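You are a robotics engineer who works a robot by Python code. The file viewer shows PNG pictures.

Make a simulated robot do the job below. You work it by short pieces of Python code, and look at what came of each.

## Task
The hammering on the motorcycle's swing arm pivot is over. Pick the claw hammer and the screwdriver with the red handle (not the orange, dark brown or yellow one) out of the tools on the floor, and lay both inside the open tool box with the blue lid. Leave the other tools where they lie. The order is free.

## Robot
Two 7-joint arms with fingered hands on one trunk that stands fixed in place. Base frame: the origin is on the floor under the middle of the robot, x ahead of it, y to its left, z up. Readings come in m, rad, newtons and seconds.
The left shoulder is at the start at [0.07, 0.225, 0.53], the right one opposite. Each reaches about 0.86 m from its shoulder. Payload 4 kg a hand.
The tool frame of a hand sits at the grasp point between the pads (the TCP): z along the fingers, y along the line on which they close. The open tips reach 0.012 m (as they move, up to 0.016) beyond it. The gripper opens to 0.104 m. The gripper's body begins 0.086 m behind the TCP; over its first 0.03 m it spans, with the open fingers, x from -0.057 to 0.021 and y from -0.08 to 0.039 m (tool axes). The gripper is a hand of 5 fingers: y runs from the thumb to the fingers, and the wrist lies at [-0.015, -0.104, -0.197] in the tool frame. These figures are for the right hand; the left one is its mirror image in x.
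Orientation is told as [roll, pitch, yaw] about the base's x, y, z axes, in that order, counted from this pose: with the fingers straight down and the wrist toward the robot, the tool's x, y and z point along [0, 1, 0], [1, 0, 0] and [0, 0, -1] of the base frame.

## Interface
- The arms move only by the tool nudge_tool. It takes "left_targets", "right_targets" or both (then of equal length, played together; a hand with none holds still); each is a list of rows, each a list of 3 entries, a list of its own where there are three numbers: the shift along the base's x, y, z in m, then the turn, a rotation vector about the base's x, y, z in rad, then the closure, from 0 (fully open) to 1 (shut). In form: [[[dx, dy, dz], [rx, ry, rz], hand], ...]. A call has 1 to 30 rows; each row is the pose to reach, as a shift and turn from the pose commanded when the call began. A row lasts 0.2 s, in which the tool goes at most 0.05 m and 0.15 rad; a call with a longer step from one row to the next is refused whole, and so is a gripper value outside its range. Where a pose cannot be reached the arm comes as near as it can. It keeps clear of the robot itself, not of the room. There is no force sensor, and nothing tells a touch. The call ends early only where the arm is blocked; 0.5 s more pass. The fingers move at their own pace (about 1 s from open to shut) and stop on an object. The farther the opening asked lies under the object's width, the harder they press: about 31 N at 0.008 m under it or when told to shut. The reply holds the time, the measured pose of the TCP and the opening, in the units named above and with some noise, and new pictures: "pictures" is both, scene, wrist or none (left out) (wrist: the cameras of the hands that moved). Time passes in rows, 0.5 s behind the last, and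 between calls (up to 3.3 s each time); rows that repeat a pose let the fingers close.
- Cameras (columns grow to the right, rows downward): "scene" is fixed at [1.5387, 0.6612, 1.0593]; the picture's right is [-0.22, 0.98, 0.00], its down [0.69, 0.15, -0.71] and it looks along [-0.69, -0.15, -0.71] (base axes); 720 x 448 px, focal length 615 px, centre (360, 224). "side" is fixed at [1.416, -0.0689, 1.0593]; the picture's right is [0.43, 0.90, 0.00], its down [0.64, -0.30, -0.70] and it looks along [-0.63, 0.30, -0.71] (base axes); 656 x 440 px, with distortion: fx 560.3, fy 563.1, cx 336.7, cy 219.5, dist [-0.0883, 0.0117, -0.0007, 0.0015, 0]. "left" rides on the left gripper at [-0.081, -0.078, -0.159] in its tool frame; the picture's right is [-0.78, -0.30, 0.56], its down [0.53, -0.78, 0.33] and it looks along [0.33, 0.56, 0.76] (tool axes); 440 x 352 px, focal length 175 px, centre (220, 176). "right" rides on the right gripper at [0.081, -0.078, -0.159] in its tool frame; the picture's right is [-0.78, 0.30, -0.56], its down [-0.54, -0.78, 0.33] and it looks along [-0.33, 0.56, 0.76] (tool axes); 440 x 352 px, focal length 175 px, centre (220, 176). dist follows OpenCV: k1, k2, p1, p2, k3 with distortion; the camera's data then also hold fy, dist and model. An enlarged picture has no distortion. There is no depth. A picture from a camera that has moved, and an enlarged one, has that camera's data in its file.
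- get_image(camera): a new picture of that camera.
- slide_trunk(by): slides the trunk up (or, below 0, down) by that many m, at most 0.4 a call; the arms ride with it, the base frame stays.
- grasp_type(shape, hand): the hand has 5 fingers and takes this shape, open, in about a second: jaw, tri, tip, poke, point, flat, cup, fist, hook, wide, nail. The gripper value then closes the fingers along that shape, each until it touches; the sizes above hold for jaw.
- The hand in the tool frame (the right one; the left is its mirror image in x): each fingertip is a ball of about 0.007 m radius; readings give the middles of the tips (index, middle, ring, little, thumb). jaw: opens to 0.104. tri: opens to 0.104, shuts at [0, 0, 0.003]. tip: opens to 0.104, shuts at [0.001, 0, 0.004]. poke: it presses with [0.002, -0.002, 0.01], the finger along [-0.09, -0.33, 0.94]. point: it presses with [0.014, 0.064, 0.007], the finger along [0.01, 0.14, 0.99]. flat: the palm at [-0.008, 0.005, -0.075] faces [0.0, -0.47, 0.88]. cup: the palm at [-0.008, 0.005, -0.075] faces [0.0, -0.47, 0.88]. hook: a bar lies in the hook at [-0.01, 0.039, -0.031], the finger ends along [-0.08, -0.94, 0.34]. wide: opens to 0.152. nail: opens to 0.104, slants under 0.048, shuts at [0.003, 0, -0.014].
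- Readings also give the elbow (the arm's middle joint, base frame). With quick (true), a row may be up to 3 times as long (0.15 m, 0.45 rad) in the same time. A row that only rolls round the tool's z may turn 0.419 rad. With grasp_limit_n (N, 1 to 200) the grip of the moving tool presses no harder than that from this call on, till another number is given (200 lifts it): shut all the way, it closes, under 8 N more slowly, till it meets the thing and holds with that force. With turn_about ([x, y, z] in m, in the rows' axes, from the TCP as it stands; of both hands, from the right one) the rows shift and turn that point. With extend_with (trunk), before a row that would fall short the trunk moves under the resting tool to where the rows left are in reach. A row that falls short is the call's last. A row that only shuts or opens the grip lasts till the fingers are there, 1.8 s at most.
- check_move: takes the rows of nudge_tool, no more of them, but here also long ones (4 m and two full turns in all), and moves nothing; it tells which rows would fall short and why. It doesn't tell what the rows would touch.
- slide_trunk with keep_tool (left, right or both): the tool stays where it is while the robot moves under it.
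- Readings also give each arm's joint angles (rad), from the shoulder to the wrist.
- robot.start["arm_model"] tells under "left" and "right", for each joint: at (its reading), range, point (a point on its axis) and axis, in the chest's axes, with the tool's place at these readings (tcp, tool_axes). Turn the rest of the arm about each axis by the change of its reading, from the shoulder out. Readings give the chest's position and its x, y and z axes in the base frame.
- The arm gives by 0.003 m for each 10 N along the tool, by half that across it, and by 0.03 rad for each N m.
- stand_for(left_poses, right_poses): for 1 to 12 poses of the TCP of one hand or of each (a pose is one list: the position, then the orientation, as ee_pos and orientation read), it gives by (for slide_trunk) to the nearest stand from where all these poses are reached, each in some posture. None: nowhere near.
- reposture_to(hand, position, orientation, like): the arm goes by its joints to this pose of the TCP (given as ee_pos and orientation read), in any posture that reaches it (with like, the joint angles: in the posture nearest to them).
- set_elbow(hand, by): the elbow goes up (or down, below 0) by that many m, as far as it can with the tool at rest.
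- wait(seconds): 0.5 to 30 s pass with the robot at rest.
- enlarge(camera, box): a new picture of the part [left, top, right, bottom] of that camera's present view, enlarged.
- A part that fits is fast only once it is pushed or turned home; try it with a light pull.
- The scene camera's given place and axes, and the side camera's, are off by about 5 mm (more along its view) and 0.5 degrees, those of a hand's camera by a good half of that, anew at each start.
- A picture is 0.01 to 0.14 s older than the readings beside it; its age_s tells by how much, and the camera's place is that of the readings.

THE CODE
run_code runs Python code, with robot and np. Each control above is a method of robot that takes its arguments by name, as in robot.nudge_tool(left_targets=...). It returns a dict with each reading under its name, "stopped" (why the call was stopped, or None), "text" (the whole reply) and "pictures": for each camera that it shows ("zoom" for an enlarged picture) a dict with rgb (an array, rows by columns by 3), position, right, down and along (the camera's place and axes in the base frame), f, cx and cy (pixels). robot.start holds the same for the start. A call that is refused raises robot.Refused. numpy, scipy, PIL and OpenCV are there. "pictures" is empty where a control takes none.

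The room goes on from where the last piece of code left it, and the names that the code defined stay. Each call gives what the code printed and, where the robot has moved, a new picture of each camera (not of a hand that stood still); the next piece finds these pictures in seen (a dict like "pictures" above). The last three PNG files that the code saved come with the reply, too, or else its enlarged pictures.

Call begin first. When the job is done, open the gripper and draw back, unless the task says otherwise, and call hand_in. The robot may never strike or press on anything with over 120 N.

Request:
begin()

```text
The code runs in /workdir/runs/start0.
time_s: 0.0
left_ee_pos: [0.3718, 0.4926, 0.2759]
left_orientation: [0.0, 0.0, 0.0]
left_grip_width: 0.1037
left_shape: jaw
left_fingertips: [[-0.0059, 0.0576, 0.0036], [0.0109, 0.0588, 0.005], [0.0282, 0.0601, -0.0005], [0.0434, 0.0573, -0.0194], [-0.0005, -0.0596, 0.0021]]
left_joint angles: [-0.356, 0.771, 0.806, 2.117, 1.056, -1.506, -0.079]
left_elbow: [0.0015, 0.4652, 0.3138]
right_ee_pos: [0.6027, 0.0913, 0.217]
right_orientation: [0.0, -0.001, -0.002]
right_grip_width: 0.1034
right_shape: jaw
right_fingertips: [[0.0051, 0.058, 0.0033], [-0.0114, 0.059, 0.004], [-0.028, 0.0592, 0.0001], [-0.0429, 0.0564, -0.0185], [0.0002, -0.0586, 0.0023]]
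right_joint angles: [1.361, 0.023, -1.642, 1.285, -2.395, 1.293, -1.724]
right_elbow: [0.3929, -0.2142, 0.4603]
trunk travel left (down, up): [-0.025, 0.915]
chest position: [0.0007, -0.0004, 0.5287]
chest axes: [[1.0, 0.0, -0.0001], [0.0, 1.0, -0.0002], [0.0001, 0.0002, 1.0]]
at 0 s; pictures: scene, right, left, side
```

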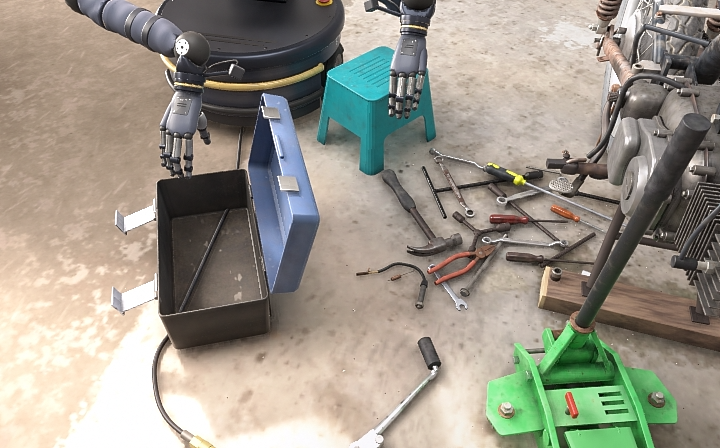

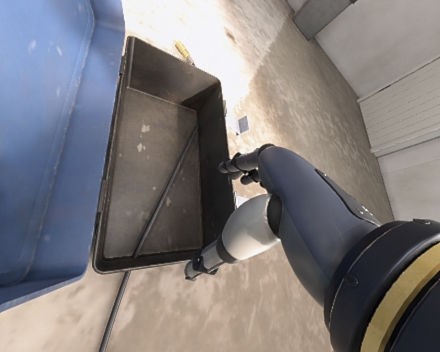

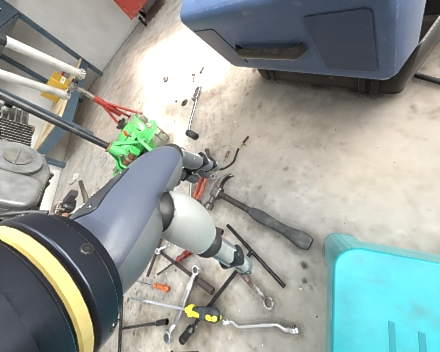

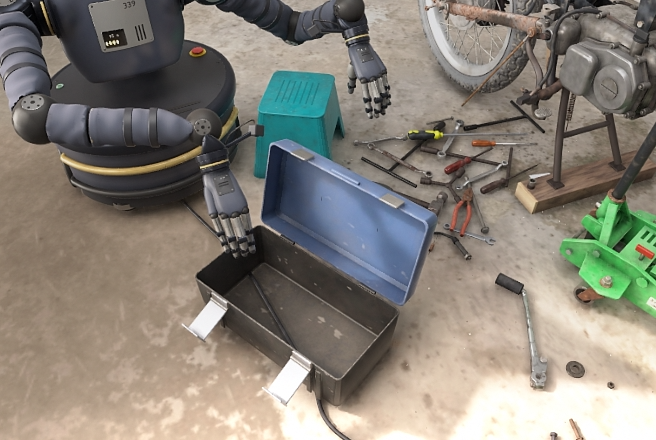

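```python
import numpy as np, json
from PIL import Image
print(robot.start.keys())
for k,v in robot.start['pictures'].items():
    print(k,{a:(b if a!='rgb' else b.shape) for a,b in v.items()})
print(robot.start['arm_model'])
z=robot.enlarge(camera='scene',box=[340,130,640,330])
Image.fromarray(z['pictures']['zoom']['rgb']).save('z1.png'); Z1=z['pictures']['zoom']
print({a:(b if a!='rgb' else b.shape) for a,b in Z1.items()})
z=robot.enlarge(camera='side',box=[340,100,560,270])
Image.fromarray(z['pictures']['zoom']['rgb']).save('z2.png'); Z2=z['pictures']['zoom']
print({a:(b if a!='rgb' else b.shape) for a,b in Z2.items()})
```

```text
dict_keys(['stopped', 'text', 'time_s', 'left_ee_pos', 'left_orientation', 'left_grip_width', 'left_shape', 'left_fingertips', 'left_joint angles', 'left_elbow', 'right_ee_pos', 'right_orientation', 'right_grip_width', 'right_shape', 'right_fingertips', 'right_joint angles', 'right_elbow', 'trunk travel left (down, up)', 'chest position', 'chest axes', 'pictures', 'arm_model'])
scene {'position': array([1.5387, 0.6612, 1.0593]), 'right': array([-0.2175,  0.9761,  0.    ]), 'down': array([ 0.6886,  0.1534, -0.7087]), 'along': array([-0.6917, -0.1541, -0.7055]), 'f': 615.4, 'cx': 360.0, 'cy': 224.0, 'age_s': 0.019, 'rgb': (448, 720, 3)}
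right {'position': array([0.5258, 0.1711, 0.3774]), 'right': array([ 0.2961, -0.7755,  0.5575]), 'down': array([-0.7781, -0.5344, -0.33  ]), 'along': array([ 0.5539, -0.3362, -0.7617]), 'f': 175.4, 'cx': 220.0, 'cy': 176.0, 'age_s': 0.022, 'rgb': (352, 440, 3)}
left {'position': array([0.2948, 0.4103, 0.4357]), 'right': array([-0.2959, -0.7762, -0.5566]), 'down': array([-0.7768,  0.5347, -0.3326]), 'along': array([ 0.5558,  0.334 , -0.7613]), 'f': 175.4, 'cx': 220.0, 'cy': 176.0, 'age_s': 0.021, 'rgb': (352, 440, 3)}
side {'position': array([ 1.416 , -0.0689,  1.0593]), 'right': array([0.4258, 0.9048, 0.    ]), 'down': array([ 0.6449, -0.3035, -0.7015]), 'along': array([-0.6347,  0.2987, -0.7127]), 'f': 560.3, 'cx': 336.7, 'cy': 219.5, 'fy': 563.1, 'dist': array([-0.0883,  0.0117, -0.0007,  0.0015,  0.    ]), 'model': 'radial', 'age_s': 0.042, 'rgb': (440, 656, 3)}
{'left': {'at': [-0.35552, 0.77161, 0.80634, 2.11778, 1.05523, -1.5057, -0.07924], 'range': [[-1.15192, 2.96706], [-0.40143, 2.56563], [-2.56563, 2.56563], [0.03491, 2.51327], [-2.86234, 2.86234], [-2.00713, 2.00713], [-3.00197, 3.00197]], 'point': [[0.0699, 0.1549, 0.0001], [0.0699, 0.2249, 0.0001], [0.0452, 0.2939, -0.0664], [0.0041, 0.4654, -0.2169], [0.0911, 0.4905, -0.1718], [0.2668, 0.5072, -0.0565], [0.2999, 0.5072, -0.1004]], 'axis': [[0.0, -1.0, -0.0002], [0.9375, 0.0001, -0.348], [0.2494, -0.6975, 0.6718], [0.5087, -0.4959, -0.7038], [-0.8335, -0.079, -0.5468], [0.0633, -0.9969, 0.0476], [-0.6019, -0.0001, 0.7986]], 'slides': [False, False, False, False, False, False, False], 'tcp': [0.3713, 0.4922, -0.2537], 'tool_axes': [[0.0, 1.0, 0.0001], [1.0, 0.0, 0.0001], [0.0001, 0.0001, -1.0]]}, 'right': {'at': [1.36118, 0.02251, -1.6427, 1.28386, -2.39477, 1.29294, -1.72439], 'range': [[-1.15192, 2.96706],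 [-0.40143, 2.56563], [-2.56563, 2.56563], [0.03491, 2.51327], [-2.86234, 2.86234], [-2.00713, 2.00713], [-3.00197, 3.00197]], 'point': [[0.0699, -0.1551, 0.0], [0.0699, -0.2251, 0.0], [0.1667, -0.2273, -0.0206], [0.3928, -0.2126, -0.0701], [0.4396, -0.1244, -0.0866], [0.4994, 0.0758, -0.1141], [0.5325, 0.0758, -0.158]], 'axis': [[0.0, -1.0, -0.0002], [-0.208, 0.0002, -0.9781], [0.9779, -0.0225, -0.2079], [0.209, 0.0715, 0.9753], [0.2835, 0.9501, -0.1304], [-0.7891, 0.1538, -0.5946], [0.6017, -0.0005, -0.7987]], 'slides': [False, False, False, False, False, False, False], 'tcp': [0.6038, 0.0908, -0.3113], 'tool_axes': [[0.0009, 1.0, 0.0001], [1.0, -0.0009, -0.0001], [-0.0001, 0.0001, -1.0]]}}
{'position': array([1.5387, 0.6612, 1.0593]), 'right': array([-0.2175,  0.9761,  0.    ]), 'down': array([ 0.6886,  0.1534, -0.7087]), 'along': array([-0.6917, -0.1541, -0.7055]), 'f': 1378.6, 'cx': 68.8, 'cy': 210.6, 'age_s': 0.019, 'rgb': (448, 720, 3)}
{'position': array([ 1.416 , -0.0689,  1.0593]), 'right': array([0.4258, 0.9048, 0.    ]), 'down': array([ 0.6449, -0.3035, -0.7015]), 'along': array([-0.6347,  0.2987, -0.7127]), 'f': 1446.9, 'cx': 30.7, 'cy': 312.0, 'age_s': 0.042, 'rgb': (444, 656, 3)}
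at 0 s; pictures: z1.png, z2.png
```

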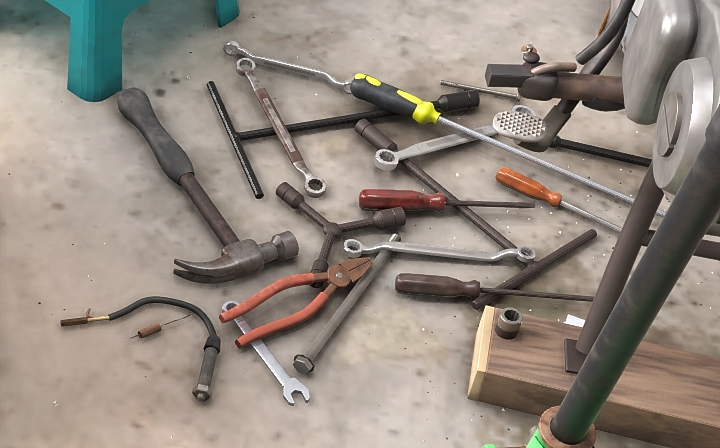

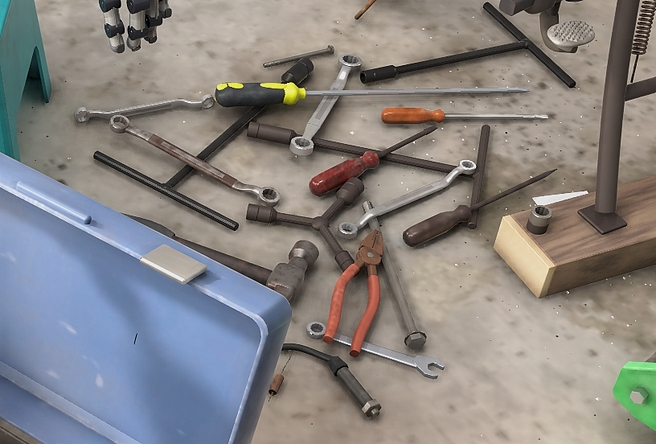

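```python
import cv2
def zoom(cam,box,name=None):
    z=robot.enlarge(camera=cam,box=box)['pictures']['zoom']
    if name: Image.fromarray(z['rgb']).save(name)
    return z
def ray(c,u,v):
    if 'dist' in c and c.get('dist') is not None:
        K=np.array([[c['f'],0,c['cx']],[0,c.get('fy',c['f']),c['cy']],[0,0,1]])
        x,y=cv2.undistortPoints(np.array([[[u,v]]],float),K,np.array(c['dist']))[0,0]
    else:
        x=(u-c['cx'])/c['f'];y=(v-c['cy'])/c.get('fy',c['f'])
    d=np.array(c['along'])+x*np.array(c['right'])+y*np.array(c['down'])
    return np.array(c['position']),d/np.linalg.norm(d)
def onz(c,u,v,z=0):
    p,d=ray(c,u,v); return p+d*(z-p[2])/d[2]
def tri(*obs):
    A=np.zeros((3,3));b=np.zeros(3);rs=[]
    for c,u,v in obs:
        p,d=ray(c,u,v);M=np.eye(3)-np.outer(d,d);A+=M;b+=M@p;rs.append((p,M))
    x=np.linalg.solve(A,b)
    return x,[float(np.linalg.norm(M@(x-p))) for p,M in rs]
def proj(c,P):
    P=np.atleast_2d(P)-np.array(c['position'])
    x=P@np.array(c['right']);y=P@np.array(c['down']);z=P@np.array(c['along'])
    x=x/z;y=y/z
    if c.get('dist') is not None:
        k1,k2,p1,p2,k3=c['dist'];r2=x*x+y*y;k=1+k1*r2+k2*r2*r2+k3*r2**3
        x,y=x*k+2*p1*x*y+p2*(r2+2*x*x),y*k+p1*(r2+2*y*y)+2*p2*x*y
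    return np.stack([c['cx']+c['f']*x,c['cy']+c.get('fy',c['f'])*y],1)
np.set_printoptions(precision=4,suppress=True)
Z3=zoom('scene',[460,180,590,260],'z1.png')
Z4=zoom('side',[410,130,520,205],'z2.png')
Z5=zoom('scene',[350,160,490,270],'z3.png')
for n,a,b in [('ring1',(315,186),(268,194)),('ring2',(386,157),(302,146)),('ring3',(352,247),(348,229)),('ring4',(526,253),(468,166)),('redbutt',(360,199),(314,188)),('redneck',(445,202),(377,157)),('redtip',(534,205),(436,127)),('ringA',(232,47),(82,115)),('ringB',(246,66),(120,124)),('spanner',(229,309),(316,329)),('socket',(511,315),(541,211))]:
    print(n,tri((Z1,*a),(Z2,*b)), onz(Z1,*a,0.01),onz(Z2,*b,0.01))
```

```text
ring1 (array([0.4245, 0.6869, 0.0136]), [0.0047587040348105875, 0.004758704034810556]) [0.4137 0.6877 0.01  ] [0.4276 0.6864 0.01  ]
ring2 (array([0.379 , 0.758 , 0.0268]), [0.007166475301949377, 0.007166475301949063]) [0.3492 0.7611 0.01  ] [0.3723 0.7662 0.01  ]
ring3 (array([0.5118, 0.7329, 0.0161]), [0.005436511573086088, 0.0054365115730861885]) [0.4981 0.7343 0.01  ] [0.5136 0.734  0.01  ]
ring4 (array([0.4876, 0.9081, 0.0231]), [0.004933086341718311, 0.0049330863417181145]) [0.4672 0.9127 0.01  ] [0.4825 0.9164 0.01  ]
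redbutt (array([0.4405, 0.7358, 0.0181]), [0.005721729718570567, 0.005721729718570593]) [0.4236 0.7374 0.01  ] [0.4406 0.7381 0.01  ]
redneck (array([0.4319, 0.8241, 0.0247]), [0.005424549073289771, 0.005424549073289891]) [0.4082 0.8278 0.01  ] [0.4254 0.8326 0.01  ]
redtip (array([0.4161, 0.9167, 0.0249]), [0.005317119615051808, 0.005317119615051985]) [0.3919 0.922  0.01  ] [0.409  0.9264 0.01  ]
ringA (array([0.2073, 0.5654, 0.0146]), [0.007505730943678888, 0.007505730943678835]) [0.1892 0.5654 0.01  ] [0.2133 0.5637 0.01  ]
ringB (array([0.2593, 0.5878, 0.0303]), [0.007262860373071793, 0.007262860373071829]) [0.2222 0.5868 0.01  ] [0.2474 0.5962 0.01  ]
spanner (array([0.6233, 0.6196, 0.0154]), [0.005025138634536956, 0.005025138634536951]) [0.6119 0.6199 0.01  ] [0.6254 0.6203 0.01  ]
socket (array([0.6263, 0.8808, 0.0764]), [0.004380118740598329, 0.0043801187405985795]) [0.5583 0.897  0.01  ] [0.5788 0.9413 0.01  ]
at 0 s; pictures: z1.png, z2.png, z3.png
```

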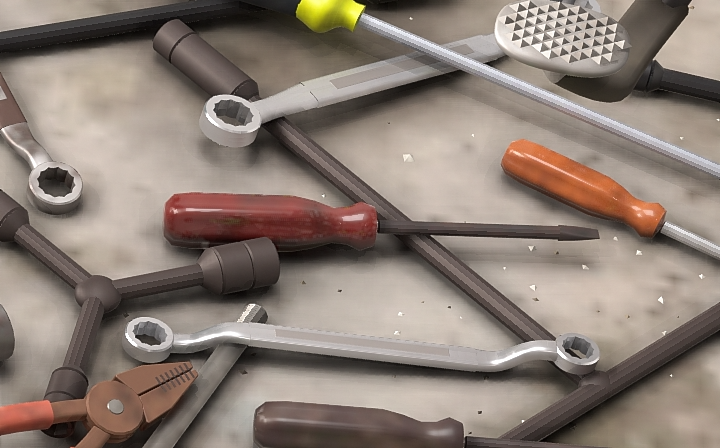

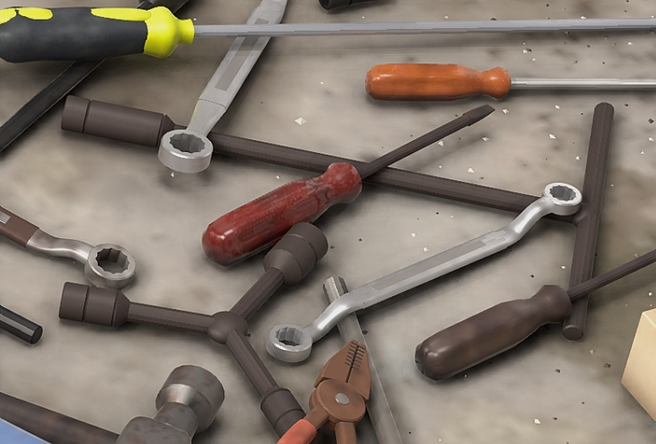

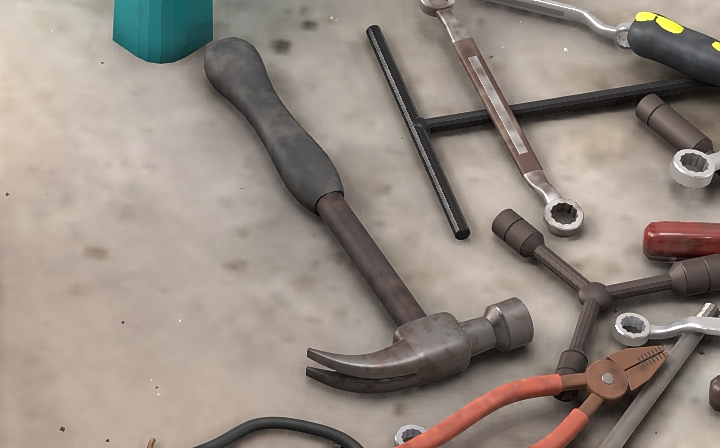

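```python
S=robot.start['pictures']
Z6=zoom('scene',[90,80,350,360],'z1.png')
Z7=zoom('side',[170,120,450,420],'z2.png')
Z8=zoom('scene',[500,80,720,330],'z3.png')
```

```text
at 0 s; pictures: z1.png, z2.png, z3.png
```

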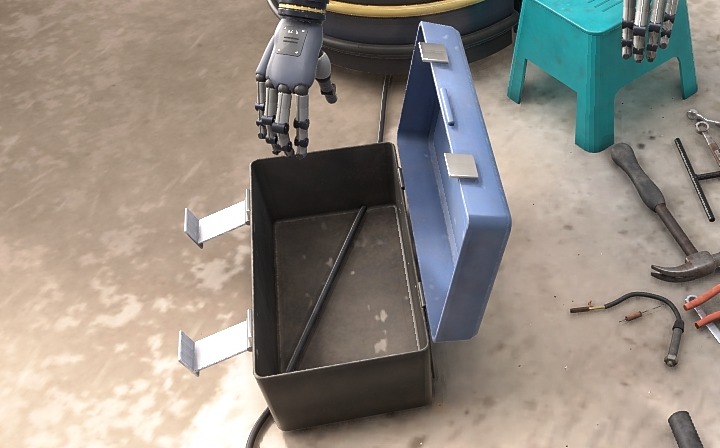

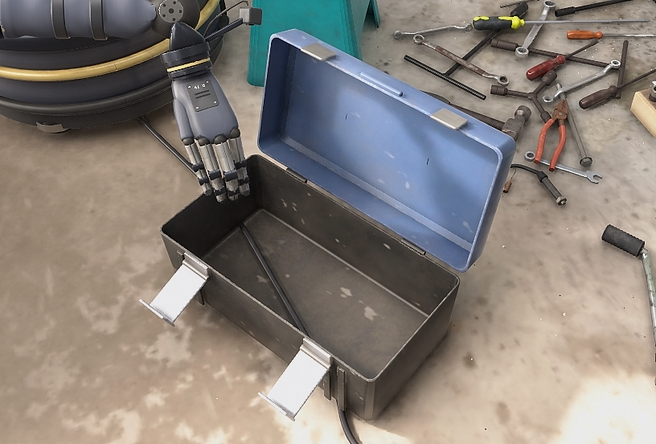

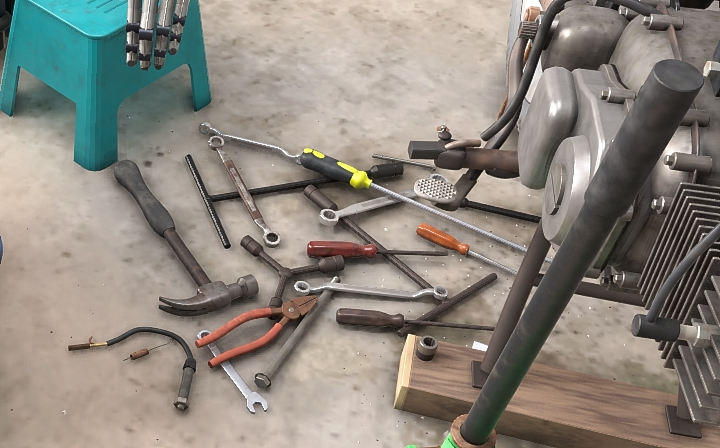

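```python
for n,a,b in [('box nearR',(251,161),(161,229)),('box nearL',(393,142),(255,153)),('box farL',(431,349),(461,277)),('box farR',(255,379),(371,383)),('lid top near',(420,21),(273,33)),('lid top far',(470,222),(503,152)),('latch1',(433,52),(318,51)),('latch2',(461,165),(449,119)),('cable in',(363,208),(242,224)),('floor nearL',(396,206),(261,208))]:
    print(n,tri((Z6,*a),(Z7,*b)))
sc=S['scene'];sd=S['side']
for n,a,b in [('stool top far R',(373,100),(322,113)),('stool top nearR',(328,70),(258,108)),('stool top far L',(428,72),(336,75)),('stool nearL',(383,47),(275,70)),('pedal',(563,185),(533,111)),('peg',(549,163),(520,97)),('jack handle',(694,121),(656,130))]:
    print(n,tri((sc,*a),(sd,*b)))
for n,a in [('butt',(226,48)),('gripend',(330,203)),('headjoint',(412,325)),('headtop',(445,365)),('face',(528,322)),('claw',(307,365))]:
    print(n,onz(Z5,*a,0.015))
print(onz(sc,373,172,0), onz(sc,431,141,0),onz(sc,321,141,0))
Z9=zoom('side',[440,0,656,200],'z1.png')
Z10=zoom('scene',[520,0,720,220],'z2.png')
```

```text
box nearR (array([ 0.6083, -0.022 ,  0.1362]), [0.007679751157335505, 0.007679751157335354])
box nearL (array([0.5123, 0.155 , 0.1259]), [0.007115419179110139, 0.007115419179109927])
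box farL (array([0.8638, 0.3317, 0.126 ]), [0.004668065855328539, 0.004668065855328657])
box farR (array([0.9566, 0.1493, 0.1322]), [0.006613708666852178, 0.006613708666852175])
lid top near (array([0.488 , 0.2129, 0.3274]), [0.005431326123375982, 0.005431326123375993])
lid top far (array([0.8381, 0.3886, 0.326 ]), [0.004547205863303877, 0.004547205863303826])
latch1 (array([0.5583, 0.2547, 0.3313]), [0.005827472019295523, 0.005827472019295543])
latch2 (array([0.7598, 0.3544, 0.3312]), [0.005802636426502676, 0.005802636426502668])
cable in (array([0.5535, 0.1066, 0.0195]), [0.007844742360970502, 0.007844742360970523])
floor nearL (array([0.5261, 0.1485, 0.0082]), [0.006940944093717702, 0.006940944093717714])
stool top far R (array([0.295 , 0.4157, 0.2175]), [0.003151545760932407, 0.003151545760932378])
stool top nearR (array([0.1913, 0.2748, 0.2159]), [0.007565681486567919, 0.007565681486568039])
stool top far L (array([0.1415, 0.528 , 0.2184]), [0.003685001026328244, 0.0036850010263281773])
stool nearL (array([0.0208, 0.387 , 0.2066]), [0.004079370244583477, 0.004079370244583562])
pedal (array([0.5934, 0.8465, 0.2839]), [0.001320479051153549, 0.0013204790511535886])
peg (array([0.5726, 0.8137, 0.3178]), [0.0006636858112774834, 0.0006636858112775205])
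jack handle (array([0.8538, 0.9001, 0.5114]), [0.10289906003780974, 0.10289906003780969])
butt [0.3094 0.4603 0.015 ]
gripend [0.4384 0.5489 0.015 ]
headjoint [0.5289 0.6111 0.015 ]
headtop [0.556  0.6336 0.015 ]
face [0.512 0.676 0.015]
claw [0.573  0.5572 0.015 ]
[0.3008 0.4209 0.    ] [0.1325 0.5532 0.    ] [0.2    0.2502 0.    ]
at 0 s; pictures: z1.png, z2.png
```

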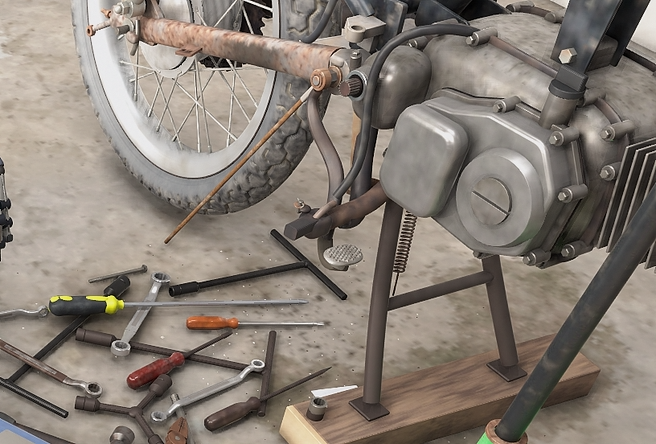

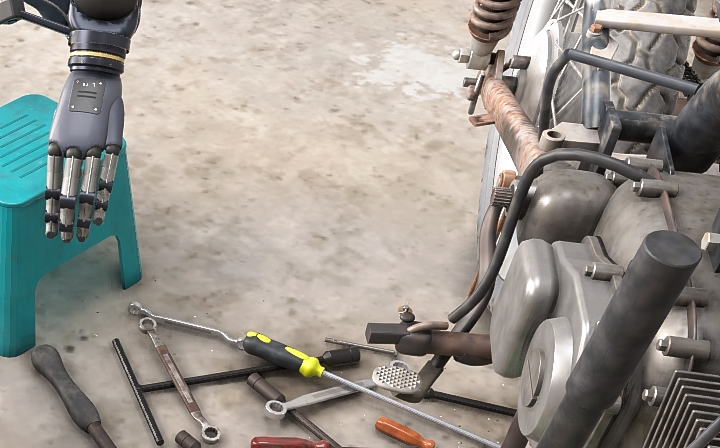

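```python
R1=zoom('right',[40,10,300,300],'z1.png')
L1=zoom('left',[140,150,340,350],'z2.png')
L2=zoom('left',[160,0,440,140],'z3.png')
for z in (R1,L1,L2): print({a:(b if a!='rgb' else b.shape) for a,b in z.items()})
```

```text
{'position': array([0.5258, 0.1711, 0.3774]), 'right': array([ 0.2961, -0.7755,  0.5575]), 'down': array([-0.7781, -0.5344, -0.33  ]), 'along': array([ 0.5539, -0.3362, -0.7617]), 'f': 212.9, 'cx': 267.0, 'cy': 201.5, 'age_s': 0.022, 'rgb': (352, 440, 3)}
{'position': array([0.2948, 0.4103, 0.4357]), 'right': array([-0.2959, -0.7762, -0.5566]), 'down': array([-0.7768,  0.5347, -0.3326]), 'along': array([ 0.5558,  0.334 , -0.7613]), 'f': 308.6, 'cx': 184.8, 'cy': 45.8, 'age_s': 0.021, 'rgb': (352, 440, 3)}
{'position': array([0.2948, 0.4103, 0.4357]), 'right': array([-0.2959, -0.7762, -0.5566]), 'down': array([-0.7768,  0.5347, -0.3326]), 'along': array([ 0.5558,  0.334 , -0.7613]), 'f': 275.6, 'cx': 94.3, 'cy': 276.6, 'age_s': 0.021, 'rgb': (352, 440, 3)}
at 0 s; pictures: z1.png, z2.png, z3.png
```

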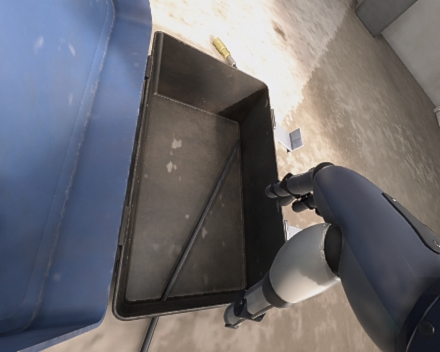

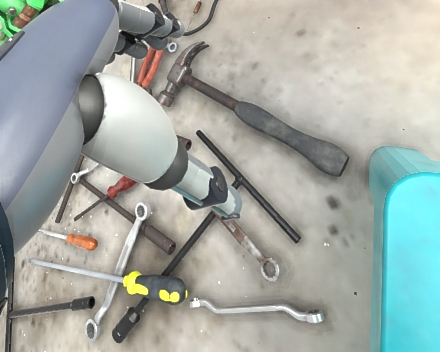

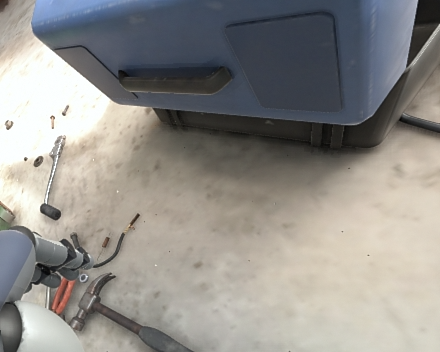

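```python
for n,a,b,c in [('box nearR',(251,161),(161,229),(287,297)),('box nearL',(393,142),(255,153),(111,322)),('box farL',(431,349),(461,277),(156,30)),('box farR',(255,379),(371,383),(268,83)),('cable in',(363,208),(242,224),(163,301)),('floor nearL',(396,206),(261,208),(126,303))]:
    print(n,tri((Z6,*a),(Z7,*b),(R1,*c)),onz(R1,*c,0.13 if 'box' in n else 0.005))
for n,a,b in [('butt',(226,46),(343,166)),('gripend',(330,203),(239,107)),('headjoint',(412,325),(188,79)),('face',(528,322),(163,102)),('claw',(307,365),(208,45)),('Tend1',(372,28),(298,241)),('Tend2',(463,236),(198,132))]:
    print(n,tri((Z5,*a),(L1,*b)),onz(L1,*b,0.015))
from scipy.spatial.transform import Rotation as Rot
from scipy.optimize import least_squares
AM=robot.start['arm_model']
R0=np.array([[0,1,0],[1,0,0],[0,0,-1.]]).T
def rpy2R(o): return Rot.from_euler('xyz',o).as_matrix()@R0
def R2rpy(R): return Rot.from_matrix(R@R0.T).as_euler('xyz')
def rod(a,t):
    K=np.array([[0,-a[2],a[1]],[a[2],0,-a[0]],[-a[1],a[0],0]]);return np.eye(3)+np.sin(t)*K+(1-np.cos(t))*K@K
def fk(q,h='left',cz=0.5287):
    m=AM[h];R=np.eye(3);t=np.zeros(3);pts=[]
    for i in range(7):
        p=np.array(m['point'][i]);a=np.array(m['axis'][i]);a=a/np.linalg.norm(a)
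        pts.append(R@p+t)
        Ri=rod(a,q[i]-m['at'][i]);t=R@(p-Ri@p)+t;R=R@Ri
    o=np.array([0.0007,-0.0004,cz])
    return R@np.array(m['tcp'])+t+o,R@np.array(m['tool_axes']).T,np.array(pts)+o
print(fk(AM['left']['at']))
for e in (0.035,0.2,0.4,0.6,0.8):
    q=list(AM['left']['at']);q[3]=e;p=fk(q)[2];print(e,np.linalg.norm(p[5]-p[1]))
```

```text
box nearR (array([ 0.597 , -0.0243,  0.124 ]), [0.009446598452038931, 0.00837676576637688, 0.0034849434977000733]) [ 0.5929 -0.0161  0.13  ]
box nearL (array([0.5077, 0.1557, 0.1221]), [0.0069925848981973494, 0.00774769974273529, 0.0025398154442767334]) [0.5069 0.1583 0.13  ]
box farL (array([0.8608, 0.3324, 0.1219]), [0.004836316926521625, 0.00509433075470426, 0.0014535889431874136]) [0.8486 0.3279 0.13  ]
box farR (array([0.9548, 0.1503, 0.1289]), [0.006906031992454687, 0.006792909610125225, 0.00266871149396877]) [0.9508 0.1529 0.13  ]
cable in (array([0.5427, 0.1055, 0.0087]), [0.008128768693432703, 0.009412445450016772, 0.0030208290190145734]) [0.5401 0.1062 0.005 ]
floor nearL (array([0.5228, 0.1483, 0.0051]), [0.006724278702516907, 0.007338118958238331, 0.0009341616849186538]) [0.522  0.1487 0.005 ]
butt (array([0.3291, 0.4616, 0.0329]), [0.001908749772839937, 0.0019087497728398376]) [0.3311 0.4619 0.015 ]
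gripend (array([0.4497, 0.5477, 0.0246]), [0.002413938243750259, 0.002413938243750355]) [0.4539 0.5484 0.015 ]
headjoint (array([0.5364, 0.6098, 0.0217]), [0.001738612113780076, 0.001738612113780033]) [0.5406 0.6112 0.015 ]
face (array([0.5235, 0.6717, 0.0233]), [0.0047671884367608535, 0.004767188436760808]) [0.5288 0.6717 0.015 ]
claw (array([0.5747, 0.5556, 0.016 ]), [0.001825715968684359, 0.0018257159686842878]) [0.5756 0.5541 0.015 ]
Tend1 (array([0.2786, 0.5485, 0.022 ]), [0.0018851813442381342, 0.001885181344237887]) [0.279  0.5489 0.015 ]
Tend2 (array([0.4507, 0.6287, 0.0147]), [0.002415911130106927, 0.0024159111301069354]) [0.4511 0.626  0.015 ]
(array([0.372 , 0.4918, 0.275 ]), array([[ 0.    ,  1.    ,  0.0001],
       [ 1.    ,  0.    ,  0.0001],
       [ 0.0001,  0.0001, -1.    ]]), array([[0.0706, 0.1545, 0.5288],
       [0.0706, 0.2245, 0.5288],
       [0.0459, 0.2935, 0.4623],
       [0.0048, 0.465 , 0.3118],
       [0.0918, 0.4901, 0.3569],
       [0.2675, 0.5068, 0.4722],
       [0.3006, 0.5068, 0.4283]]))
0.035 0.6405159648510216
0.2 0.6407177098331358
0.4 0.6351268136818131
0.6 0.6231963194540105
0.8 0.6050458088033536
at 0 s; pictures: none, as the robot has not moved
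```

```python
from scipy.spatial import cKDTree
from scipy.optimize import minimize
BC=np.array([0.728,0.154,0]);ba=np.radians(26.2)
BA=np.array([np.cos(ba),np.sin(ba),0]);BN=np.array([-np.sin(ba),np.cos(ba),0]);UZ=np.array([0,0,1.])
def B(a,l,z): return BC+a*BA+l*BN+z*UZ
def toB(p): p=np.array(p)-BC; return np.array([p@BA,p@BN,p[2]])
def plate(o,u,v,s=0.006):
    nu=int(np.linalg.norm(u)/s)+2;nv=int(np.linalg.norm(v)/s)+2
    a,b=np.meshgrid(np.linspace(0,1,nu),np.linspace(0,1,nv));return o+a.reshape(-1,1)*u+b.reshape(-1,1)*v
HL,HW,HH=0.2,0.102,0.125
boxp=[plate(B(-HL,s*HW,0),2*HL*BA,HH*UZ) for s in(-1,1)]+[plate(B(s*HL,-HW,0),2*HW*BN,HH*UZ) for s in(-1,1)]
lu=B(0,0.164,0.325)-B(0,HW,HH);ln=np.cross(lu,BA);ln/=np.linalg.norm(ln);ln*=np.sign(ln@BN)*0.052
o=B(-HL,HW,HH)
lidp=[plate(o+ln,2*HL*BA,lu),plate(o,lu,ln),plate(o+2*HL*BA,lu,ln),plate(o+lu,2*HL*BA,ln),plate(o,2*HL*BA,ln)]
st=[np.array(p) for p in [(0.30,0.418,0),(0.19,0.26,0),(0.015,0.385,0),(0.135,0.545,0)]]
stp=[plate(st[i],st[(i+1)%4]-st[i],0.218*UZ) for i in range(4)]+[plate(st[0]+0.218*UZ,st[1]-st[0],st[3]-st[0])]
def ball(c,r,n=300):
    v=np.random.RandomState(0).randn(n,3);return np.array(c)+r*v/np.linalg.norm(v,axis=1)[:,None]
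motop=[ball((0.57,0.825,0.315),0.03),ball((0.57,0.87,0.315),0.03),ball((0.593,0.85,0.28),0.03),plate(np.array([0.3,0.9,0.25]),np.array([0.6,0,0]),0.4*UZ,0.01)]
OBS=cKDTree(np.vstack(boxp+lidp+stp+motop))
# hand spheres, left hand, tool frame
def handsph(op=0.05):
    s=[((0.015,-0.104,-0.197),0.045),((0.015,-0.074,-0.157),0.042),((0.015,-0.05,-0.125),0.04),((0.0,-0.02,-0.095),0.028),((0.035,-0.02,-0.095),0.025),
       ((-0.081,-0.078,-0.159),0.025),((-0.055,-0.09,-0.17),0.02),((0,-0.05,-0.075),0.022),((0,-0.045,-0.04),0.014),((0,-op/2-0.007,0.002),0.009)]
    for x in(-0.008,0.011,0.03,0.047):
        s+=[((x,0.02,-0.075),0.014),((x,0.035+op/4,-0.04),0.011),((x,op/2+0.007,0.002 if x<0.04 else -0.015),0.009)]
    return np.array([a for a,b in s]),np.array([b for a,b in s])
def spheres(q,cz,op=0.05):
    p,R,pts=fk(q,'left',cz);hs,hr=handsph(op)
    t=np.linspace(0,1,9)[:,None]
    C=np.vstack([pts[1]+t*(pts[3]-pts[1]),pts[3]+t*(pts[5]-pts[3]),p+hs@R.T])
    r=np.r_[np.full(9,0.062),np.linspace(0.06,0.042,9),hr]
    return C,r
def clear(q,cz,op=0.05):
    C,r=spheres(q,cz,op);d=OBS.query(C)[0]-r;return d.min(),int(d.argmin())
RNG=np.array(AM['left']['range'])
def ik(p,R,q0,cz=0.505,w=1e-3):
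    def f(q):
        a,b,_=fk(q,'left',cz);return np.r_[(a-p),0.2*Rot.from_matrix(b@R.T).as_rotvec(),w*(q-q0)]
    r=least_squares(f,np.clip(q0,RNG[:,0]+.02,RNG[:,1]-.02),bounds=(RNG[:,0]+.01,RNG[:,1]-.01))
    return r.x,np.linalg.norm(r.fun[:6])
SH=np.array([0.0706,0.2245,0.505]);WR=np.array([0.015,-0.104,-0.197])
def quick(p,R,op=0.05,cz=0.505):
    sh=np.array([0.0706,0.2245,cz]);w=p+R@WR;d=np.linalg.norm(w-sh);hs,hr=handsph(op)
    ch=(OBS.query(p+hs@R.T)[0]-hr).min()
    a,b=0.33,0.311;u=(w-sh)/d;dd=min(d,0.6405);x=(a*a-b*b+dd*dd)/(2*dd);rr=np.sqrt(max(a*a-x*x,0))
    e1=np.cross(UZ,u);e1/=np.linalg.norm(e1);e2=np.cross(u,e1);cs=[]
    t=np.linspace(0,1,9)[:,None]
    for s in np.radians([-90,-45,0,45,90]):
        e=sh+u*x+rr*(np.cos(s)*e1+np.sin(s)*e2)
        cs.append((OBS.query(e+t*(w-e))[0]-np.linspace(0.06,0.042,9)).min())
    return d,ch,np.array(cs)
def Rg(yaw,roll=0,pitch=0):
    # roll about closing axis (base x before yaw), pitch about handle axis
    return Rot.from_euler('z',yaw,degrees=True).as_matrix()@Rot.from_euler('y',pitch,degrees=True).as_matrix()@Rot.from_euler('x',roll,degrees=True).as_matrix()@R0
HG=np.array([0.503,0.585,0.015])
for yaw in(-54.5,125.5):
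    for roll in(-30,-15,0,15,30):
        print('pick',yaw,roll,quick(HG,Rg(yaw,roll)))
print('head far, yaw -64')
for dy in(-15,0,15):
  for roll in(15,30,40):
    for pitch in(0,15,30):
        print(dy,roll,pitch,quick(B(0.03,-0.0,0.025),Rg(-63.8+dy,roll,pitch)))
print('head near')
for dy in(-15,0,15):
  for roll in(0,15):
    for pitch in(0,15,30):
        print(dy,roll,pitch,quick(B(-0.095,-0.0,0.025),Rg(-63.8+dy,roll,pitch)))
```

```text
pick -54.5 -30 (np.float64(0.7622511778477125), np.float64(0.09047859447934122), array([0.0643, 0.0678, 0.0757, 0.0834, 0.0864]))
pick -54.5 -15 (np.float64(0.7117113770550533), np.float64(0.10481048685142931), array([0.0658, 0.0692, 0.0771, 0.0848, 0.0879]))
pick -54.5 0 (np.float64(0.6629318952383305), np.float64(0.13802019038927793), array([0.0604, 0.0637, 0.0715, 0.0792, 0.0823]))
pick -54.5 15 (np.float64(0.6200268899346246), np.float64(0.13964689232954436), array([-0.0041,  0.0142,  0.0575,  0.1002,  0.1141]))
pick -54.5 30 (np.float64(0.5874932115827595), np.float64(0.11067706405792563), array([-0.0485, -0.0251,  0.0347,  0.0891,  0.1071]))
pick 125.5 -30 (np.float64(0.5595028444615161), np.float64(0.12852609030788648), array([-0.0507, -0.0508,  0.0151,  0.068 ,  0.0978]))
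pick 125.5 -15 (np.float64(0.5846990128687398), np.float64(0.13910906543919005), array([-0.0404, -0.0218,  0.0422,  0.0955,  0.1063]))
pick 125.5 0 (np.float64(0.6230259402911849), np.float64(0.14373808261074678), array([0.0162, 0.02  , 0.0593, 0.1002, 0.1102]))
pick 125.5 15 (np.float64(0.669891122336494), np.float64(0.1525410571366126), array([0.0721, 0.072 , 0.0781, 0.0865, 0.0922]))
pick 125.5 30 (np.float64(0.7207787576190959), np.float64(0.1648777360701938), array([0.0736, 0.0737, 0.0801, 0.0885, 0.0941]))
head far, yaw -64
-15 15 0 (np.float64(0.6913008826212381), np.float64(0.007983786320572554), array([-0.0421, -0.0456, -0.0509, -0.0507, -0.0504]))
-15 15 15 (np.float64(0.6919195417554411), np.float64(0.025047138882008112), array([-0.0431, -0.0481, -0.0498, -0.0443, -0.0394]))
-15 15 30 (np.float64(0.703514990420079), np.float64(0.017817568752027557), array([-0.0168, -0.0214, -0.0206, -0.015 , -0.0088]))
-15 30 0 (np.float64(0.6546802700980898), np.float64(-0.02281265818622951), array([-0.0476, -0.0448, -0.0451, -0.041 , -0.0414]))
-15 30 15 (np.float64(0.6537311485917332), np.float64(-0.004374404925903106), array([-0.0494, -0.0502, -0.0486, -0.0472, -0.0487]))
-15 30 30 (np.float64(0.6637315790492857), np.float64(0.01791197220243664), array([-0.0207, -0.0252, -0.0255, -0.0213, -0.0153]))
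-15 40 0 (np.float64(0.6374469956327541), np.float64(-0.017296943332200918), array([-0.044 , -0.0489, -0.05  , -0.0504, -0.0496]))
-15 40 15 (np.float64(0.6346687651662986), np.float64(-0.02007970106734846), array([-0.0456, -0.0389, -0.0512, -0.0502, -0.0485]))
-15 40 30 (np.float64(0.6424134303950878), np.float64(0.003011929030347412), array([-0.0204, -0.0254, -0.0276, -0.0253, -0.0197]))
0 15 0 (np.float64(0.6700088568698989), np.float64(0.015594408174661657), array([-0.0376, -0.0414, -0.0462, -0.0496, -0.0492]))
0 15 15 (np.float64(0.6837095449054562), np.float64(0.03209375902720017), array([-0.0375, -0.0422, -0.0445, -0.0401, -0.0345]))
0 15 30 (np.float64(0.7088410080047624), np.float64(0.024620588604560376), array([-0.0131, -0.018 , -0.0173, -0.0116, -0.0052]))
0 30 0 (np.float64(0.6376701423949013), np.float64(-0.0006821342374086631), array([-0.0364, -0.0449, -0.0515, -0.048 , -0.0494]))
0 30 15 (np.float64(0.6493884847121296), np.float64(0.028761751006960948), array([-0.0373, -0.0422, -0.0445, -0.0413, -0.0353]))
0 30 30 (np.float64(0.6726238254919311), np.float64(0.0208542788104313), array([-0.0068, -0.0113, -0.0114, -0.007 , -0.0011]))
0 40 0 (np.float64(0.6233687243680586), np.float64(-0.007931567029323938), array([-0.0339, -0.0491, -0.0487, -0.0497, -0.0457]))
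0 40 15 (np.float64(0.632364064203822), np.float64(0.019710026953654154), array([-0.039 , -0.0475, -0.0416, -0.046 , -0.0253]))
0 40 30 (np.float64(0.6526291846561624), np.float64(0.019476030608051594), array([-0.0034, -0.0086, -0.01  , -0.0065, -0.0006]))
15 15 0 (np.float64(0.6541149678580069), np.float64(0.02337291315114217), array([-0.0503, -0.0475, -0.0447, -0.0446, -0.0451]))
15 15 15 (np.float64(0.6793469779343678), np.float64(0.03286267835130373), array([-0.0334, -0.0353, -0.0363, -0.0325, -0.0269]))
15 15 30 (np.float64(0.7159388085891407), np.float64(0.02903731413304859), array([-0.0102, -0.0152, -0.0145, -0.0087, -0.002 ]))
15 30 0 (np.float64(0.6296923777361549), np.float64(0.022390661160383456), array([-0.0425, -0.0442, -0.0463, -0.0502, -0.0386]))
15 30 15 (np.float64(0.6523242632320317), np.float64(0.03215971893910065), array([-0.0209, -0.0258, -0.0271, -0.0236, -0.0176]))
15 30 30 (np.float64(0.6864519668138431), np.float64(0.028595942839337665), array([0.0054, 0.0012, 0.0004, 0.004 , 0.0107]))
15 40 0 (np.float64(0.6205548091236835), np.float64(0.01944600328310884), array([-0.0454, -0.0366, -0.0457, -0.0427, -0.0249]))
15 40 15 (np.float64(0.6395632269221242), np.float64(0.03154482630801703), array([-0.0127, -0.0184, -0.0194, -0.0156, -0.0061]))
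15 40 30 (np.float64(0.6699741504496316), np.float64(0.024584686488716808), array([0.0119, 0.0071, 0.0064, 0.0102, 0.0162]))
head near
-15 0 0 (np.float64(0.6334550416280875), np.float64(0.022787955459288183), array([-0.0368, -0.047 , -0.0478, -0.0437, -0.0422]))
-15 0 15 (np.float64(0.637196246468976), np.float64(0.024617556096020576), array([-0.0254, -0.0388, -0.045 , -0.0332, -0.0169]))
-15 0 30 (np.float64(0.6530512108459949), np.float64(0.019904509296454712), array([0.0122, 0.0075, 0.0071, 0.0111, 0.0171]))
-15 15 0 (np.float64(0.590274042379995), np.float64(-0.01338286515601719), array([-0.0429, -0.0459, -0.0426, -0.0388, -0.0308]))
-15 15 15 (np.float64(0.5939361983245808), np.float64(0.019374810253635723), array([-0.027 , -0.0394, -0.0412, -0.0315,  0.0084]))
-15 15 30 (np.float64(0.6104451509578943), np.float64(0.01784398395168654), array([ 0.0155, -0.0163, -0.0297,  0.0009,  0.0447]))
0 0 0 (np.float64(0.6095280287441267), np.float64(0.01770057561949543), array([-0.0348, -0.0456, -0.0476, -0.0471, -0.0371]))
0 0 15 (np.float64(0.6250454272448406), np.float64(0.034843795430769625), array([-0.0326, -0.042 , -0.0505, -0.0276, -0.0031]))
0 0 30 (np.float64(0.6530181286314203), np.float64(0.029890881321056478), array([0.0092, 0.0045, 0.0041, 0.0082, 0.0142]))
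0 15 0 (np.float64(0.5713830694081706), np.float64(0.007510375486722093), array([-0.0433, -0.0424, -0.0433, -0.0345, -0.0193]))
0 15 15 (np.float64(0.5873887005357014), np.float64(0.025458202120429332), array([-0.0153, -0.0467, -0.0483, -0.0264,  0.0175]))
0 15 30 (np.float64(0.6164595026045112), np.float64(0.02464724600139828), array([ 0.0204, -0.0073, -0.0217,  0.0061,  0.0473]))
15 0 0 (np.float64(0.5880869997524932), np.float64(0.01574953776326339), array([-0.0394, -0.0425, -0.0387, -0.0376, -0.0254]))
15 0 15 (np.float64(0.6138240093821516), np.float64(0.03469396552163802), array([-0.0267, -0.0497, -0.0474, -0.0289,  0.0039]))
15 0 30 (np.float64(0.6519471320059662), np.float64(0.02987817810190008), array([0.0063, 0.0016, 0.0011, 0.0052, 0.0113]))
15 15 0 (np.float64(0.5584366717148237), np.float64(0.012584349720170813), array([-0.0241, -0.0437, -0.0443, -0.0373, -0.0092]))
15 15 15 (np.float64(0.5848217001327225), np.float64(0.027631954208274648), array([-0.0029, -0.0349, -0.0463, -0.0192,  0.0281]))
15 15 30 (np.float64(0.623995270011369), np.float64(0.029048828585653396), array([ 0.0254,  0.0004, -0.0104,  0.0124,  0.0473]))
at 0 s; pictures: none, as the robot has not moved
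```

```python
from scipy.optimize import differential_evolution
HD=np.radians(35.5);HU=np.array([np.cos(HD),np.sin(HD),0]);HV=np.array([-np.sin(HD),np.cos(HD),0]);HJ=np.array([0.538,0.610,0.015])
ham=np.array([(0.04,0.057,0),(0.012,0.057,0),(0.04,0,0),(0.03,-0.035,0),(-0.002,-0.066,0),(-0.257,0.016,0),(-0.257,-0.016,0)])
def quick2(p,R,op=0.04,cz=0.505,sw=(-90,0,90)):
    sh=np.array([0.0706,0.2245,cz]);w=p+R@WR;d=np.linalg.norm(w-sh);hs,hr=handsph(op)
    ch=(OBS.query(p+hs@R.T)[0]-hr).min()
    a,b=0.33,0.311;u=(w-sh)/d;dd=min(d,0.6405);x=(a*a-b*b+dd*dd)/(2*dd);rr=np.sqrt(max(a*a-x*x,0))
    e1=np.cross(UZ,u);e1/=np.linalg.norm(e1);e2=np.cross(u,e1);cs=[]
    t=np.linspace(0,1,13)[:,None]
    for s in np.radians(sw):
        e=sh+u*x+rr*(np.cos(s)*e1+np.sin(s)*e2)
        cs.append((OBS.query(e+t*(w-e))[0]-np.linspace(0.056,0.038,13)).min())
    return d,ch,np.array(cs)
def ev(x,yaw0,near,g,verbose=False):
    roll,pitch,al,la,dy,hroll,htilt=x
    Rh0=np.stack([HU,HV,UZ],1);pg=HJ-g*HU
    Rp=Rg(yaw0,roll,pitch)
    dp=np.linalg.norm(pg+Rp@WR-SH)
    Rh=Rot.from_euler('ZYX',[26.2+(180 if near else 0)+dy,htilt,hroll],degrees=True).as_matrix()
    hp=(ham+[g,0,0])@Rh.T
    z=0.006+0.014-hp[:,2].min()
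    p=B(al,la,z);R=Rh@Rh0.T@Rp
    hb=np.array([toB(p+v) for v in hp])
    fit=min((0.192-np.abs(hb[:,0])).min(),(0.094-np.abs(hb[:,1])).min())
    d,ch,cs=quick2(p,R,sw=(0,90,180))
    sc_=min(ch,cs[1],fit+0.012)-5*max(0,d-0.632)-5*max(0,dp-0.634)
    if verbose: print('x',x,'z %.3f dp %.3f d %.3f ch %.3f fit %.3f'%(z,dp,d,ch,fit),cs,'score %.3f'%sc_)
    return -sc_
import time
for yaw0 in(-54.5,125.5):
  for near in(0,1):
    for g in(0.045,0.075):
        t=time.time()
        r=differential_evolution(ev,[(-35,35),(-8,8),(-0.15,0.1),(-0.07,0.07),(-25,25),(-25,25),(-6,6)],args=(yaw0,near,g),maxiter=35,popsize=10,seed=1,polish=False)
        print(yaw0,near,g,end=' ');ev(r.x,yaw0,near,g,True)
```

```text
-54.5 0 0.045 x [34.1607 -5.4     0.0207  0.0053 21.1358 19.8864 -5.8653] z 0.047 dp 0.589 d 0.626 ch 0.022 fit 0.009 [-0.0304  0.0203  0.0418] score 0.020
-54.5 0 0.075 x [34.6654  7.1802  0.0025  0.0064 -5.5623 24.6632 -1.8239] z 0.045 dp 0.543 d 0.626 ch 0.027 fit 0.012 [-0.0296  0.0233  0.0446] score 0.023
-54.5 1 0.045 x [ 6.9128  6.5204 -0.0798 -0.0088  3.3334 23.7517  5.8569] z 0.051 dp 0.631 d 0.628 ch 0.041 fit 0.028 [-0.0165  0.0401  0.0571] score 0.040
-54.5 1 0.075 x [-1.5172  7.8948 -0.0505 -0.012   1.1939 22.2256  5.8488] z 0.052 dp 0.629 d 0.632 ch 0.044 fit 0.026 [-0.011   0.0381  0.0533] score 0.038
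125.5 0 0.045 x [-32.9936   0.7928   0.0261  -0.0059 -18.7322 -21.8271  -5.8303] z 0.047 dp 0.554 d 0.632 ch 0.035 fit 0.013 [-0.0139  0.0252  0.0433] score 0.025
125.5 0 0.075 x [-32.99     7.991    0.0113  -0.0053  -5.6983 -22.4508  -4.71  ] z 0.041 dp 0.521 d 0.630 ch 0.037 fit 0.021 [-0.0092  0.0326  0.0518] score 0.033
125.5 1 0.045 x [  4.8108   2.2075  -0.0765   0.0112  10.0791 -23.7262   5.9758] z 0.052 dp 0.633 d 0.614 ch 0.043 fit 0.031 [-0.0305  0.0442  0.0616] score 0.043
125.5 1 0.075 x [ 14.3869   5.4862  -0.0476   0.0132   9.8628 -24.4238   5.756 ] z 0.055 dp 0.634 d 0.625 ch 0.044 fit 0.032 [-0.0169  0.0446  0.0632] score 0.044
at 0 s; pictures: none, as the robot has not moved
```

```python
def ev2(x,yaw0,near,g,verbose=False,sw=45):
    roll,pitch,al,la,dy,hroll,htilt=x
    Rh0=np.stack([HU,HV,UZ],1);pg=HJ-g*HU
    Rp=Rg(yaw0,roll,pitch)
    dp=np.linalg.norm(pg+Rp@WR-SH)
    Rh=Rot.from_euler('ZYX',[26.2+(180 if near else 0)+dy,htilt,hroll],degrees=True).as_matrix()
    hp=(ham+[g,0,0])@Rh.T
    z=0.006+0.014-hp[:,2].min()
    p=B(al,la,z);R=Rh@Rh0.T@Rp
    hb=np.array([toB(p+v) for v in hp])
    fit=min((0.192-np.abs(hb[:,0])).min(),(0.094-np.abs(hb[:,1])).min())
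    d,ch,cs=quick2(p,R,sw=(0,sw,90))
    sc_=min(ch,cs[1],fit+0.012)-5*max(0,d-0.636)-5*max(0,dp-0.634)
    if verbose:
        print('x',x,'z %.3f dp %.3f d %.3f ch %.3f fit %.3f'%(z,dp,d,ch,fit),cs,'score %.3f'%sc_)
        return pg,Rp,p,R
    return -sc_
SOL={}
for yaw0 in(-54.5,125.5):
  for near in(0,1):
    for g in(0.055,):
        r=differential_evolution(ev2,[(-30,30),(-8,8),(-0.15,0.1),(-0.07,0.07),(-25,25),(-25,25),(-6,6)],args=(yaw0,near,g),maxiter=60,popsize=10,seed=1,polish=False)
        print(yaw0,near,g,end=' ');SOL[yaw0,near]=ev2(r.x,yaw0,near,g,True)
def allik(p,R,n=25,cz=0.505):
    rs=np.random.RandomState(0);out=[]
    for i in range(n):
        q0=rs.uniform(RNG[:,0],RNG[:,1]);q,e=ik(p,R,q0,cz,w=1e-4)
        if e<0.001: out.append((clear(q,cz,0.04)[0],q))
    out.sort(key=lambda a:-a[0]);return out
for k,(pg,Rp,p,R) in SOL.items():
    print(k)
    for c,q in allik(pg,Rp,14)[:4]: print('  pick %.3f'%c,q.round(2))
    for c,q in allik(p,R,20)[:5]: print('  place %.3f'%c,q.round(2))
```

```text
-54.5 0 0.055 x [29.8081 -3.1477 -0.0005  0.0013 23.437  24.649  -5.8867] z 0.047 dp 0.584 d 0.636 ch 0.021 fit 0.001 [0.0024 0.0135 0.0337] score 0.013
-54.5 1 0.055 x [ 2.553   7.5868 -0.0815 -0.0172  3.3841 17.7192  5.9596] z 0.045 dp 0.634 d 0.636 ch 0.047 fit 0.016 [0.0135 0.0287 0.0498] score 0.028
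125.5 0 0.055 x [-29.3092  -5.4235   0.0126   0.0023 -18.9006 -18.5935  -5.8107] z 0.046 dp 0.559 d 0.636 ch 0.025 fit 0.009 [0.0114 0.0208 0.0397] score 0.020
125.5 1 0.055 x [  9.4516   7.9119  -0.0814   0.0025  17.2529 -24.8474   5.9655] z 0.054 dp 0.634 d 0.630 ch 0.029 fit 0.018 [0.0051 0.0294 0.0587] score 0.029
(-54.5, 0)
  pick 0.091 [ 1.15  1.16 -2.28  0.98 -2.44 -0.61 -2.99]
  pick 0.080 [ 0.85  1.22 -1.76  0.98 -2.85 -0.55 -2.78]
  pick 0.080 [ 0.85  1.22 -1.76  0.98 -2.85 -0.55 -2.78]
  pick 0.069 [ 0.58  1.21 -1.32  0.98 -0.05  0.54  0.55]
  place 0.021 [ 1.17 -0.39  1.75  0.39  1.06  0.54  2.41]
  place 0.021 [ 1.17 -0.39  1.75  0.39  1.05  0.54  2.41]
  place 0.021 [ 1.17 -0.39  1.76  0.39 -2.09 -0.54 -0.73]
  place 0.021 [ 0.95 -0.27  0.31  0.39 -0.77 -0.79 -0.67]
  place 0.021 [ 0.94 -0.25  0.2   0.39  2.47  0.81  2.5 ]
(-54.5, 1)
  pick 0.094 [ 0.99  0.93 -1.75  0.43 -0.48  1.04  1.24]
  pick 0.094 [1.17 0.62 2.56 0.43 1.51 1.22 0.89]
  pick 0.090 [ 0.94  0.93 -1.58  0.43 -0.63  1.06  1.26]
  pick 0.082 [ 0.86  0.93 -1.27  0.43 -0.89  1.1   1.31]
  place 0.047 [ 1.07 -0.39  1.01  0.39 -1.29 -1.34  2.19]
  place 0.047 [ 1.03 -0.36  0.75  0.39 -1.04 -1.38  2.21]
  place 0.047 [ 1.07 -0.39  1.01  0.39  1.85  1.34 -0.95]
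  place 0.047 [ 1.07 -0.39  1.01  0.39  1.85  1.34 -0.95]
  place 0.047 [ 1.07 -0.39  1.01  0.39  1.85  1.34 -0.95]
(125.5, 0)
  pick 0.076 [ 1.36  0.72 -2.56  1.15  1.09 -1.11 -2.99]
  pick 0.076 [ 1.36  0.72 -2.56  1.15  1.09 -1.11 -2.99]
  pick 0.055 [ 0.68 -0.17  1.22  1.15 -1.53 -0.79  1.85]
  pick 0.011 [ 0.53 -0.09  0.93  1.15  1.86  0.97 -1.26]
  place 0.025 [ 0.97 -0.37  0.89  0.38  1.46  0.89 -0.74]
  place 0.025 [ 1.24 -0.33  2.55  0.38  2.81 -0.75  2.72]
  place 0.025 [ 1.24 -0.34  2.52  0.38  2.85 -0.74  2.71]
  place 0.025 [ 0.98 -0.38  0.95  0.38  1.4   0.88 -0.74]
  place 0.025 [ 0.96 -0.36  0.82  0.38  1.52  0.91 -0.75]
(125.5, 1)
  pick 0.106 [ 1.24  0.63 -2.5   0.43 -1.04  1.21 -1.2 ]
  pick 0.102 [ 1.21  0.66 -2.34  0.44  1.94 -1.24  1.96]
  pick 0.102 [ 1.21  0.65 -2.34  0.43 -1.2   1.24 -1.18]
  pick 0.091 [ 1.21  0.35  2.32  0.43  0.55  1.14 -1.51]
  place 0.029 [ 0.93 -0.24 -0.01  0.51  2.85  1.25  2.48]
  place 0.029 [ 0.93 -0.27  0.1   0.51 -0.39 -1.24 -0.69]
  place 0.029 [ 0.98 -0.39  0.66  0.51  2.25  1.16  2.33]
  place 0.029 [ 0.98 -0.39  0.66  0.51 -0.89 -1.16 -0.82]
  place 0.029 [ 0.94 -0.31  0.27  0.51  2.6   1.22  2.41]
at 0 s; pictures: none, as the robot has not moved
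```

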